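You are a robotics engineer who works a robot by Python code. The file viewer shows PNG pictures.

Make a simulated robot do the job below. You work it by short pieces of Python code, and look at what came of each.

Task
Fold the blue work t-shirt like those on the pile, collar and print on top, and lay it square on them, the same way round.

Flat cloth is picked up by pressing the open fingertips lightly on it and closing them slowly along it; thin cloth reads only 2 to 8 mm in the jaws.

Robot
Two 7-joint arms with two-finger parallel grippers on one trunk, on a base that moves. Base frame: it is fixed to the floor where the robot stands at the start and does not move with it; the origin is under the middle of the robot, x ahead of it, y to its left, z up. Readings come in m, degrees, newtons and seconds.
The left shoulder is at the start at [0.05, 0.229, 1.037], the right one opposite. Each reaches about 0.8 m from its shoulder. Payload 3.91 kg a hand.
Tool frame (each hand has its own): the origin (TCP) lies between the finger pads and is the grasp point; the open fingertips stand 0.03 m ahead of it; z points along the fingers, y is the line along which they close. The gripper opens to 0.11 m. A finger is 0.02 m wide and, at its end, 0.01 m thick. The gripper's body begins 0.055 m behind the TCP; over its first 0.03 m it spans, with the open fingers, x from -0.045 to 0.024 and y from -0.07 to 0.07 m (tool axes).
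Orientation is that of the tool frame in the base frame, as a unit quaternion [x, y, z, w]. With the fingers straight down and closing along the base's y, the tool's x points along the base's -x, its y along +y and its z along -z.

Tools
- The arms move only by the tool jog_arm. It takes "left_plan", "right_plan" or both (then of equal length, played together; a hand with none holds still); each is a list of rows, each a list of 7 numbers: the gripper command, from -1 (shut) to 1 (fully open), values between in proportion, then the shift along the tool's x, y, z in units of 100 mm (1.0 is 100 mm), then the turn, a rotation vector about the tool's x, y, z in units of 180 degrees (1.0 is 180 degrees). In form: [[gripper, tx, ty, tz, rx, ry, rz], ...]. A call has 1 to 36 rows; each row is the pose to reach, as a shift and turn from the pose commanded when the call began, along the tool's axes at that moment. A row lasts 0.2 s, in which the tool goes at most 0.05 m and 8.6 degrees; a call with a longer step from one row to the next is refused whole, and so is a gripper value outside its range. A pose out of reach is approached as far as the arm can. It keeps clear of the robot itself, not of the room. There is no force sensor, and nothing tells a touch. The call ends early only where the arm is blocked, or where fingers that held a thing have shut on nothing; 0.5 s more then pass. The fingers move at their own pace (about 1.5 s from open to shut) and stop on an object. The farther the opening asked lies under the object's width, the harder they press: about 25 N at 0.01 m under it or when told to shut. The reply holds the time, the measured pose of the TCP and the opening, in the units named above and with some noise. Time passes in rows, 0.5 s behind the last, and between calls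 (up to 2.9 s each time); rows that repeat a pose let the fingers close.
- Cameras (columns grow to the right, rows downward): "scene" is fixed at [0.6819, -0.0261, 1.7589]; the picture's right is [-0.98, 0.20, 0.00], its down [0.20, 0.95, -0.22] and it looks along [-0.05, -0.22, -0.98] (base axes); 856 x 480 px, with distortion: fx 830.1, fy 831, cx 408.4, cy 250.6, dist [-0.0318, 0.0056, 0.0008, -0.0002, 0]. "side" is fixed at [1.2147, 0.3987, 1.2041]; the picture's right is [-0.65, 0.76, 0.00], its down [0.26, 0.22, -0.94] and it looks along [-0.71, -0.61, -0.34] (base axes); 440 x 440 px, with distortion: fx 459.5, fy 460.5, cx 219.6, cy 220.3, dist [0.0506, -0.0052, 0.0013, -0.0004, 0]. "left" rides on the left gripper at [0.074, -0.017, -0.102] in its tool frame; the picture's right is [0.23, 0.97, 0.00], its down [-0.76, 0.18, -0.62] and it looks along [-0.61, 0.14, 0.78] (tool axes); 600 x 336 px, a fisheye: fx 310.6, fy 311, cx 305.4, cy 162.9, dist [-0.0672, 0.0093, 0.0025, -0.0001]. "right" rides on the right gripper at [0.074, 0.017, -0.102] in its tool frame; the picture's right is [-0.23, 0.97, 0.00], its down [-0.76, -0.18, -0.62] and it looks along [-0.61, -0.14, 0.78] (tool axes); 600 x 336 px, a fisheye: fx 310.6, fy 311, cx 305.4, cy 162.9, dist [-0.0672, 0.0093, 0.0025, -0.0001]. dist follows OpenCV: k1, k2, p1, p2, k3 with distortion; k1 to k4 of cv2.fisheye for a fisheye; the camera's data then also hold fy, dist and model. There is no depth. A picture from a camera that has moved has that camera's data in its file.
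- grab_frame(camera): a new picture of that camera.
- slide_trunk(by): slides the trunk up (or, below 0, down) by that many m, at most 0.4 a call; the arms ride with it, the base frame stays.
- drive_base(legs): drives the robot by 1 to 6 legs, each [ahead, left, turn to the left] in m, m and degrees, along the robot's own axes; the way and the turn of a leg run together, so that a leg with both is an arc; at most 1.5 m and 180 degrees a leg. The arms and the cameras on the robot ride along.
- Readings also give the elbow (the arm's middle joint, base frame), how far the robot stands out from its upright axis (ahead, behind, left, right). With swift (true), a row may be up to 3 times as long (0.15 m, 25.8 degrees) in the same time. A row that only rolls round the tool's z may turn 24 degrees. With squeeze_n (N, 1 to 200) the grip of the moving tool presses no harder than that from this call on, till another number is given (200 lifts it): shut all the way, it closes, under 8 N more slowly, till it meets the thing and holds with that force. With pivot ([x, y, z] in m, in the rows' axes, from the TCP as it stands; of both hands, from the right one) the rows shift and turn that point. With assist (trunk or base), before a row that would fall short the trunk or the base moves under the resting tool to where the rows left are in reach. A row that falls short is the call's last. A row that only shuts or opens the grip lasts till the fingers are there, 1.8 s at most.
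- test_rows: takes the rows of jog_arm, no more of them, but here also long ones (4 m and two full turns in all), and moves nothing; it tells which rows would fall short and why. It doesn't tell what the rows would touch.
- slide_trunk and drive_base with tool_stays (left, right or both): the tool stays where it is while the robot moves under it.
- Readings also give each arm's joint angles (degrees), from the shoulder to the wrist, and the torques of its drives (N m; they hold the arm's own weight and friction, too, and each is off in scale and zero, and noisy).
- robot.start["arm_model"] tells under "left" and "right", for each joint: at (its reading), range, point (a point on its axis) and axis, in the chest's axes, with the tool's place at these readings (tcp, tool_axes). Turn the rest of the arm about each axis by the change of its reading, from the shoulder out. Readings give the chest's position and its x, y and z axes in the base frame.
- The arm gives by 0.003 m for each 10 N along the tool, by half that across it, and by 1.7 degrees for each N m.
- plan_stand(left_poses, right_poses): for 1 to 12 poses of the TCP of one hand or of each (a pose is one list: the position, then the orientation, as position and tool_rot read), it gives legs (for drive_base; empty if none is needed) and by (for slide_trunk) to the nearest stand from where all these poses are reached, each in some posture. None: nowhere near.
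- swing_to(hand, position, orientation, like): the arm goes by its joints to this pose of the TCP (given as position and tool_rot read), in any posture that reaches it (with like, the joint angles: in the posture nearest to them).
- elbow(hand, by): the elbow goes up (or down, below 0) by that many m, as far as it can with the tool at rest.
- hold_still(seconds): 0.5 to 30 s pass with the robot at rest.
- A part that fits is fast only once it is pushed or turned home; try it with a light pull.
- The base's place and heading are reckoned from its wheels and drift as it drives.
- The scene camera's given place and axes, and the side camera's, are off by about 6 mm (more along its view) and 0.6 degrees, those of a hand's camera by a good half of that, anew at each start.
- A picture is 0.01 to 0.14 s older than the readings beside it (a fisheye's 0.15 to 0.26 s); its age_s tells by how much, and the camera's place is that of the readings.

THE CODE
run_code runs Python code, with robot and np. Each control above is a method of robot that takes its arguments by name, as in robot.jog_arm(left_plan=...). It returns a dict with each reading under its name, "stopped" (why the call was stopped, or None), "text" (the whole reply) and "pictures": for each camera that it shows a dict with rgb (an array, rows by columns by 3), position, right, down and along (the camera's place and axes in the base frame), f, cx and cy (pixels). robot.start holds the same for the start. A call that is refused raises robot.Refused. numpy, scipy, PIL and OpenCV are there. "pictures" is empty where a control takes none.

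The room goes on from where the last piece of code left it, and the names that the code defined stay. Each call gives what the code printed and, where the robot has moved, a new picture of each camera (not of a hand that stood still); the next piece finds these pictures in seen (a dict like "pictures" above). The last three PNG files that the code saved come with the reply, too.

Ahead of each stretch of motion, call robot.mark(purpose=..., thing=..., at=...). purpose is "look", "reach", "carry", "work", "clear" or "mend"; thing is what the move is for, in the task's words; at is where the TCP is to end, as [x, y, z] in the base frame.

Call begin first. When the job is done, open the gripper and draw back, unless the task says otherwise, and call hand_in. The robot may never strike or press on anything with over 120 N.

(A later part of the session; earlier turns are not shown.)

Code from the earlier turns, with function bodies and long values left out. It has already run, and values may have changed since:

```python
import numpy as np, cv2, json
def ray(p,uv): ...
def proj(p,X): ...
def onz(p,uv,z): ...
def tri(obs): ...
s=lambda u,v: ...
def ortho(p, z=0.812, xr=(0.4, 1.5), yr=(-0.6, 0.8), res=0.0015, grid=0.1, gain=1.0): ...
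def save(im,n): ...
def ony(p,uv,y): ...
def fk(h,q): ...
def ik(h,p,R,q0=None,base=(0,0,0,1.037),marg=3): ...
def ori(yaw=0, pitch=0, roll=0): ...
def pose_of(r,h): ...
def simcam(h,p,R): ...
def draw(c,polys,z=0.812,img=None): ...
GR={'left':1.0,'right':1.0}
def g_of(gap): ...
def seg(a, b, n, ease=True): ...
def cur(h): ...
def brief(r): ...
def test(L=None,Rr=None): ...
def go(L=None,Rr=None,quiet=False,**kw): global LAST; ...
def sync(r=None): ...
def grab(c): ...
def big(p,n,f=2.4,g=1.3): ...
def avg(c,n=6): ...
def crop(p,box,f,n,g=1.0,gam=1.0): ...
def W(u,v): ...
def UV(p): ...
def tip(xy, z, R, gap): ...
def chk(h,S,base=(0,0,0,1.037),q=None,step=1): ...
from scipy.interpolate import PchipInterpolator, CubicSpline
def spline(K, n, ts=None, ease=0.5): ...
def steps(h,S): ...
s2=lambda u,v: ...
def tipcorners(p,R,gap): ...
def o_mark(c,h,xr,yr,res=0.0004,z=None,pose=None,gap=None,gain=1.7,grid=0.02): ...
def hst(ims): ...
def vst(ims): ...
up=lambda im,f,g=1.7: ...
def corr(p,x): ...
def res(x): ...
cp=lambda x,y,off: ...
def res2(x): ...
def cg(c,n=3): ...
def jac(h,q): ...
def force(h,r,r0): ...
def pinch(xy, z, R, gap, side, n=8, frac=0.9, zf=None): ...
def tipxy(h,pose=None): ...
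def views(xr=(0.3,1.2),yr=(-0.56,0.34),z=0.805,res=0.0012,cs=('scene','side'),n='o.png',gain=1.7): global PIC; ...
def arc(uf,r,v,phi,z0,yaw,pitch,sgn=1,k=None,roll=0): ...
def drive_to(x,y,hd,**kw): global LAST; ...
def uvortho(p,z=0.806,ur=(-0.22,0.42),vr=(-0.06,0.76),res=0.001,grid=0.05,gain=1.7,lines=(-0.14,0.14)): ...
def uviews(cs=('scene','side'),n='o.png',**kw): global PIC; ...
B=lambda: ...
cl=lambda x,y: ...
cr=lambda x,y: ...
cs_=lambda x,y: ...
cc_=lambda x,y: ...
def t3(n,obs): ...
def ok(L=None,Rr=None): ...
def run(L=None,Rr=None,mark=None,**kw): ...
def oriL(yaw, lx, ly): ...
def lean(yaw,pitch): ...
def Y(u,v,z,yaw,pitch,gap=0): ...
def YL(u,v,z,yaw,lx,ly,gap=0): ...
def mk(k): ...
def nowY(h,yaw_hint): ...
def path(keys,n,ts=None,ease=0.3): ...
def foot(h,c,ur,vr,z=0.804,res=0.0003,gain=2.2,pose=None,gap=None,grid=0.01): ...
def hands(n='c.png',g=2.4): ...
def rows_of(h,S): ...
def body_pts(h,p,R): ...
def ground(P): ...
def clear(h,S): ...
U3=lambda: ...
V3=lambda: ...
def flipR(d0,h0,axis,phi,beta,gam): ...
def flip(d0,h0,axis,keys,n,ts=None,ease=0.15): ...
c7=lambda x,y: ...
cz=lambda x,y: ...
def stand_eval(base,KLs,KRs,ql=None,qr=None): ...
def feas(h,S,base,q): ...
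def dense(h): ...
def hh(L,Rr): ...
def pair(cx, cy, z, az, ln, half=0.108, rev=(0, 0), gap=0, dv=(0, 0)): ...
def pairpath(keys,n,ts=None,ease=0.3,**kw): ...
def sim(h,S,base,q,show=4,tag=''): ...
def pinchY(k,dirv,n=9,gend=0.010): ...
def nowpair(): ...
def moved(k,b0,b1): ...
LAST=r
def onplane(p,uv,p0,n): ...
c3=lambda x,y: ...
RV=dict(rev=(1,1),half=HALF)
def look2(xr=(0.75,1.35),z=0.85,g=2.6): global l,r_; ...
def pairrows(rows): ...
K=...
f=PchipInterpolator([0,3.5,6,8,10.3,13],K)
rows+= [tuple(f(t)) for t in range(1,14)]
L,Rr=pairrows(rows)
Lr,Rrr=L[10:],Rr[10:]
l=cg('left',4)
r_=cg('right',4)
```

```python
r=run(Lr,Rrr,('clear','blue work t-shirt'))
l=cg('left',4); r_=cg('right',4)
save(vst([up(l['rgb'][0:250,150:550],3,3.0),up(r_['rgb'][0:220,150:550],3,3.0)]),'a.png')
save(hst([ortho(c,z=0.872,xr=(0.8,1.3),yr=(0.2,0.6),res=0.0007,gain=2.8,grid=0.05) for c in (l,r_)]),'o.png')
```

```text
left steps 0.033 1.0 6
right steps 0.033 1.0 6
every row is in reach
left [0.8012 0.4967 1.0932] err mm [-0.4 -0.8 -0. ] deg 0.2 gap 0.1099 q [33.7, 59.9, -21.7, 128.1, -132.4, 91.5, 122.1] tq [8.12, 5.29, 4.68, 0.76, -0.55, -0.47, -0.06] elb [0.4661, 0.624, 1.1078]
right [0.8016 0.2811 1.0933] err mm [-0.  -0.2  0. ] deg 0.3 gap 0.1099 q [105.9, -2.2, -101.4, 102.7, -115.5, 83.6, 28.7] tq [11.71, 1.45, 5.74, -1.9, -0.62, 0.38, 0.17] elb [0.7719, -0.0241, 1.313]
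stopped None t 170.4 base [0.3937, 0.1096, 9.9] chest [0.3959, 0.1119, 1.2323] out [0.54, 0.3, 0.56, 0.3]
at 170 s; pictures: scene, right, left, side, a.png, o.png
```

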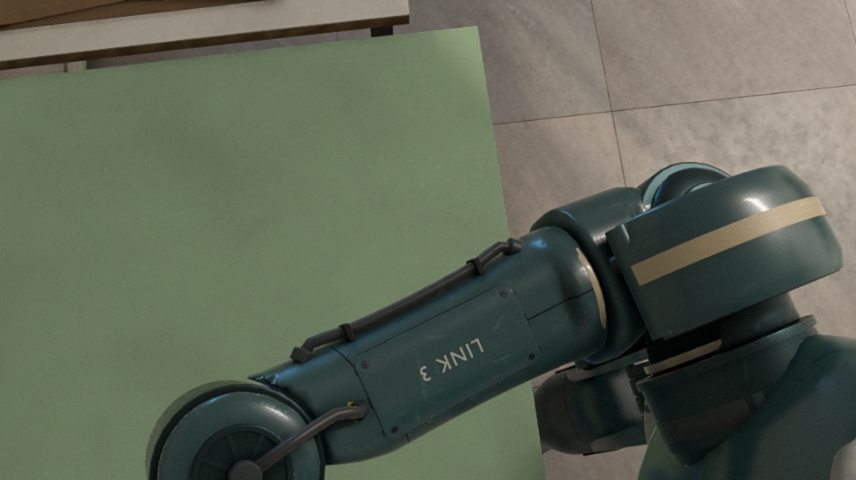

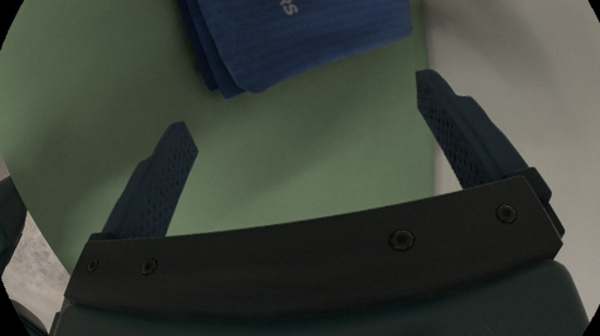

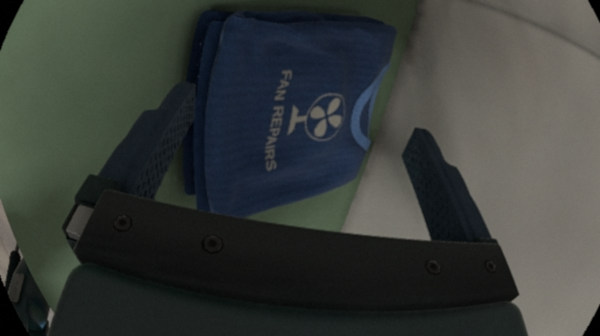

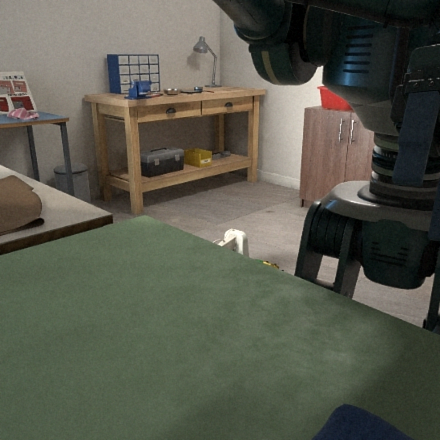

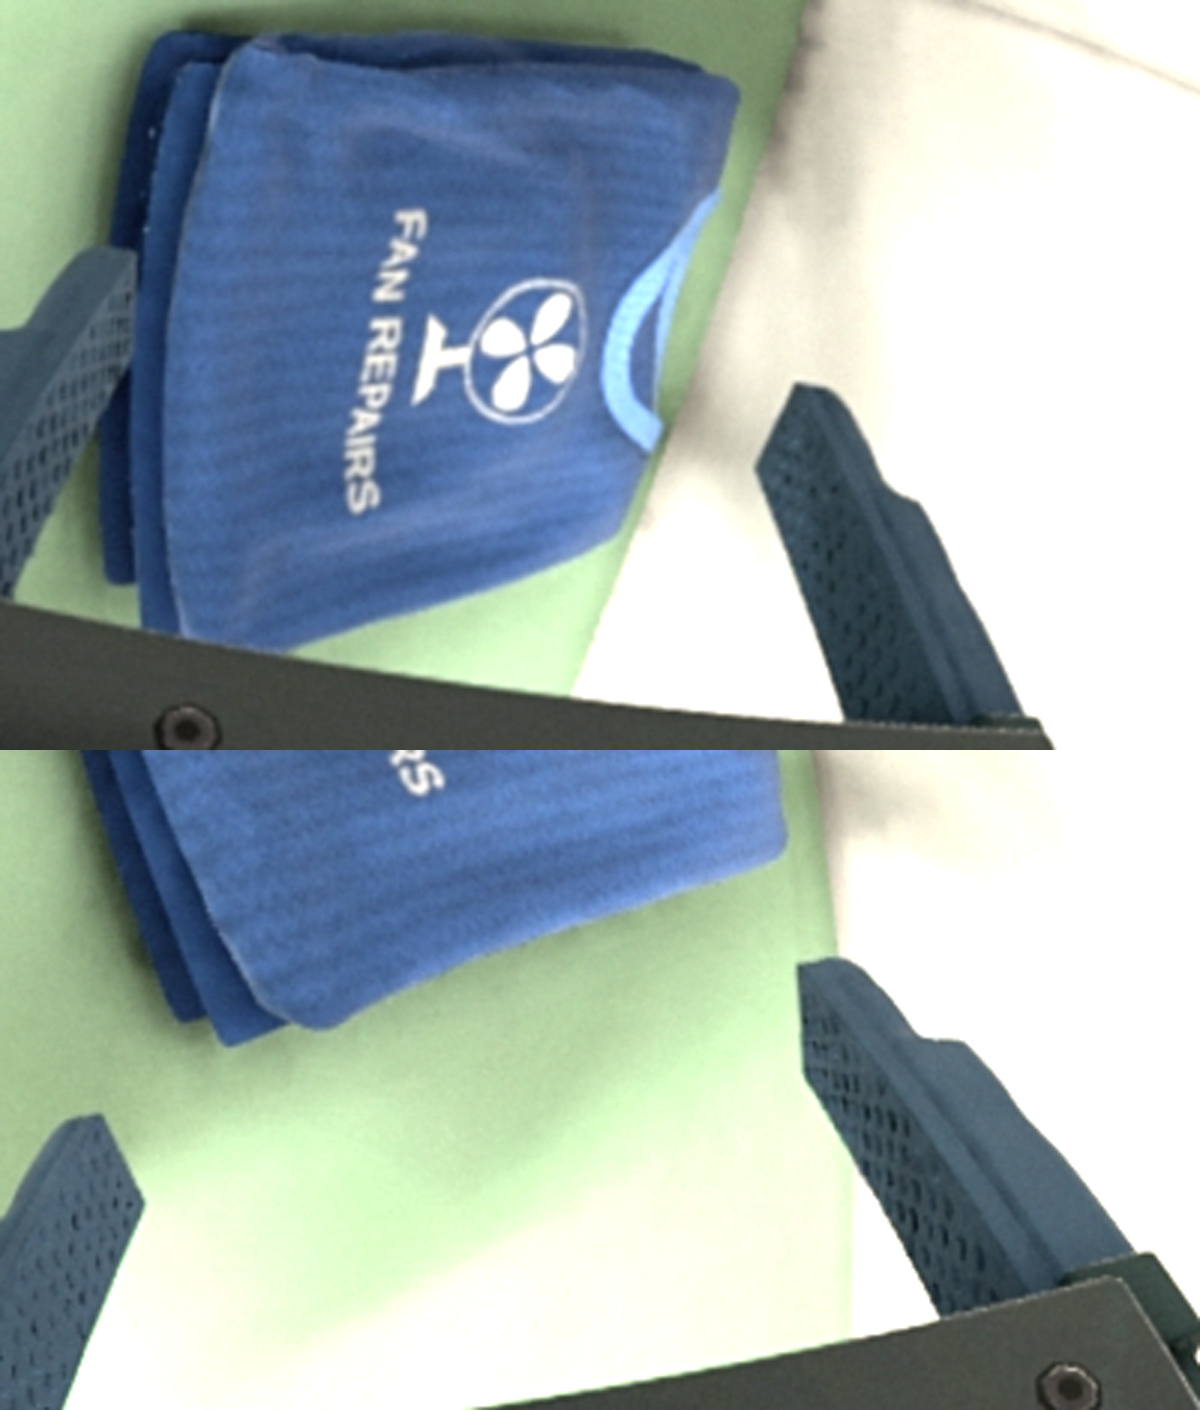

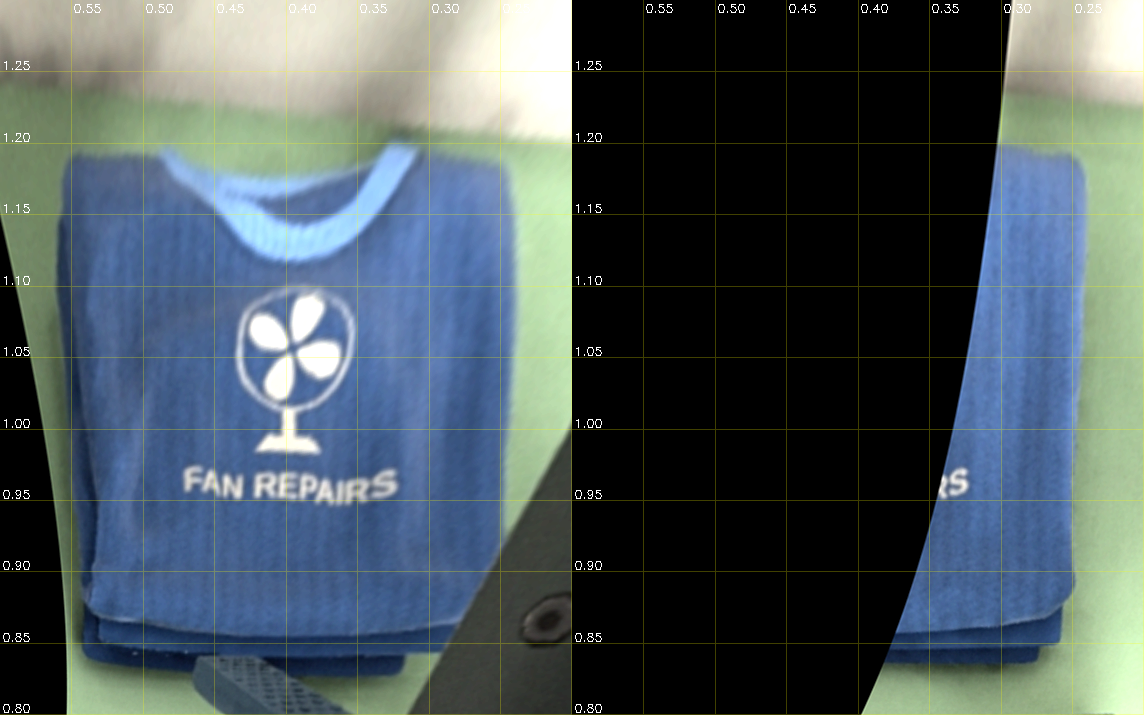

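```python
l0=l
l=cg('left',6)
print('change',np.abs(cv2.GaussianBlur(l['rgb'].astype(float),(5,5),0)-cv2.GaussianBlur(l0['rgb'].astype(float),(5,5),0))[10:215,190:400].max())
res=0.0005; xr=(0.8,1.25); yr=(0.2,0.6)
o=np.ascontiguousarray(ortho(l,z=0.874,xr=xr,yr=yr,res=res,gain=2.8,grid=0.05))
P=lambda x,y:(int((yr[1]-y)/res),int((xr[1]-x)/res))
cv2.rectangle(o,P(1.19,0.535),P(0.852,0.255),(255,60,60),1)
save(o,'o.png')
# text line heading
a=np.array([0.963,0.468]); b=np.array([0.961,0.325]); print('print heading',np.degrees(np.arctan2(-(a-b)[0],(a-b)[1])))
```

```text
change 3.8671875
print heading -0.8012873301070149
at 170 s; pictures: o.png
```

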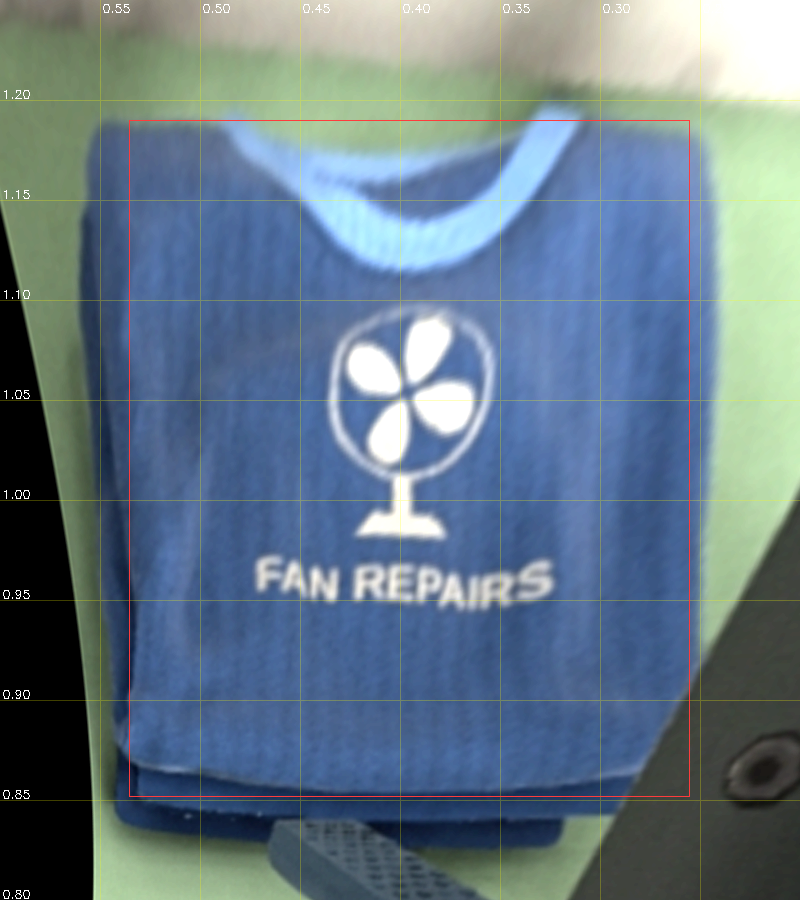

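Request:
hand_in()

```text
Handed in.
```

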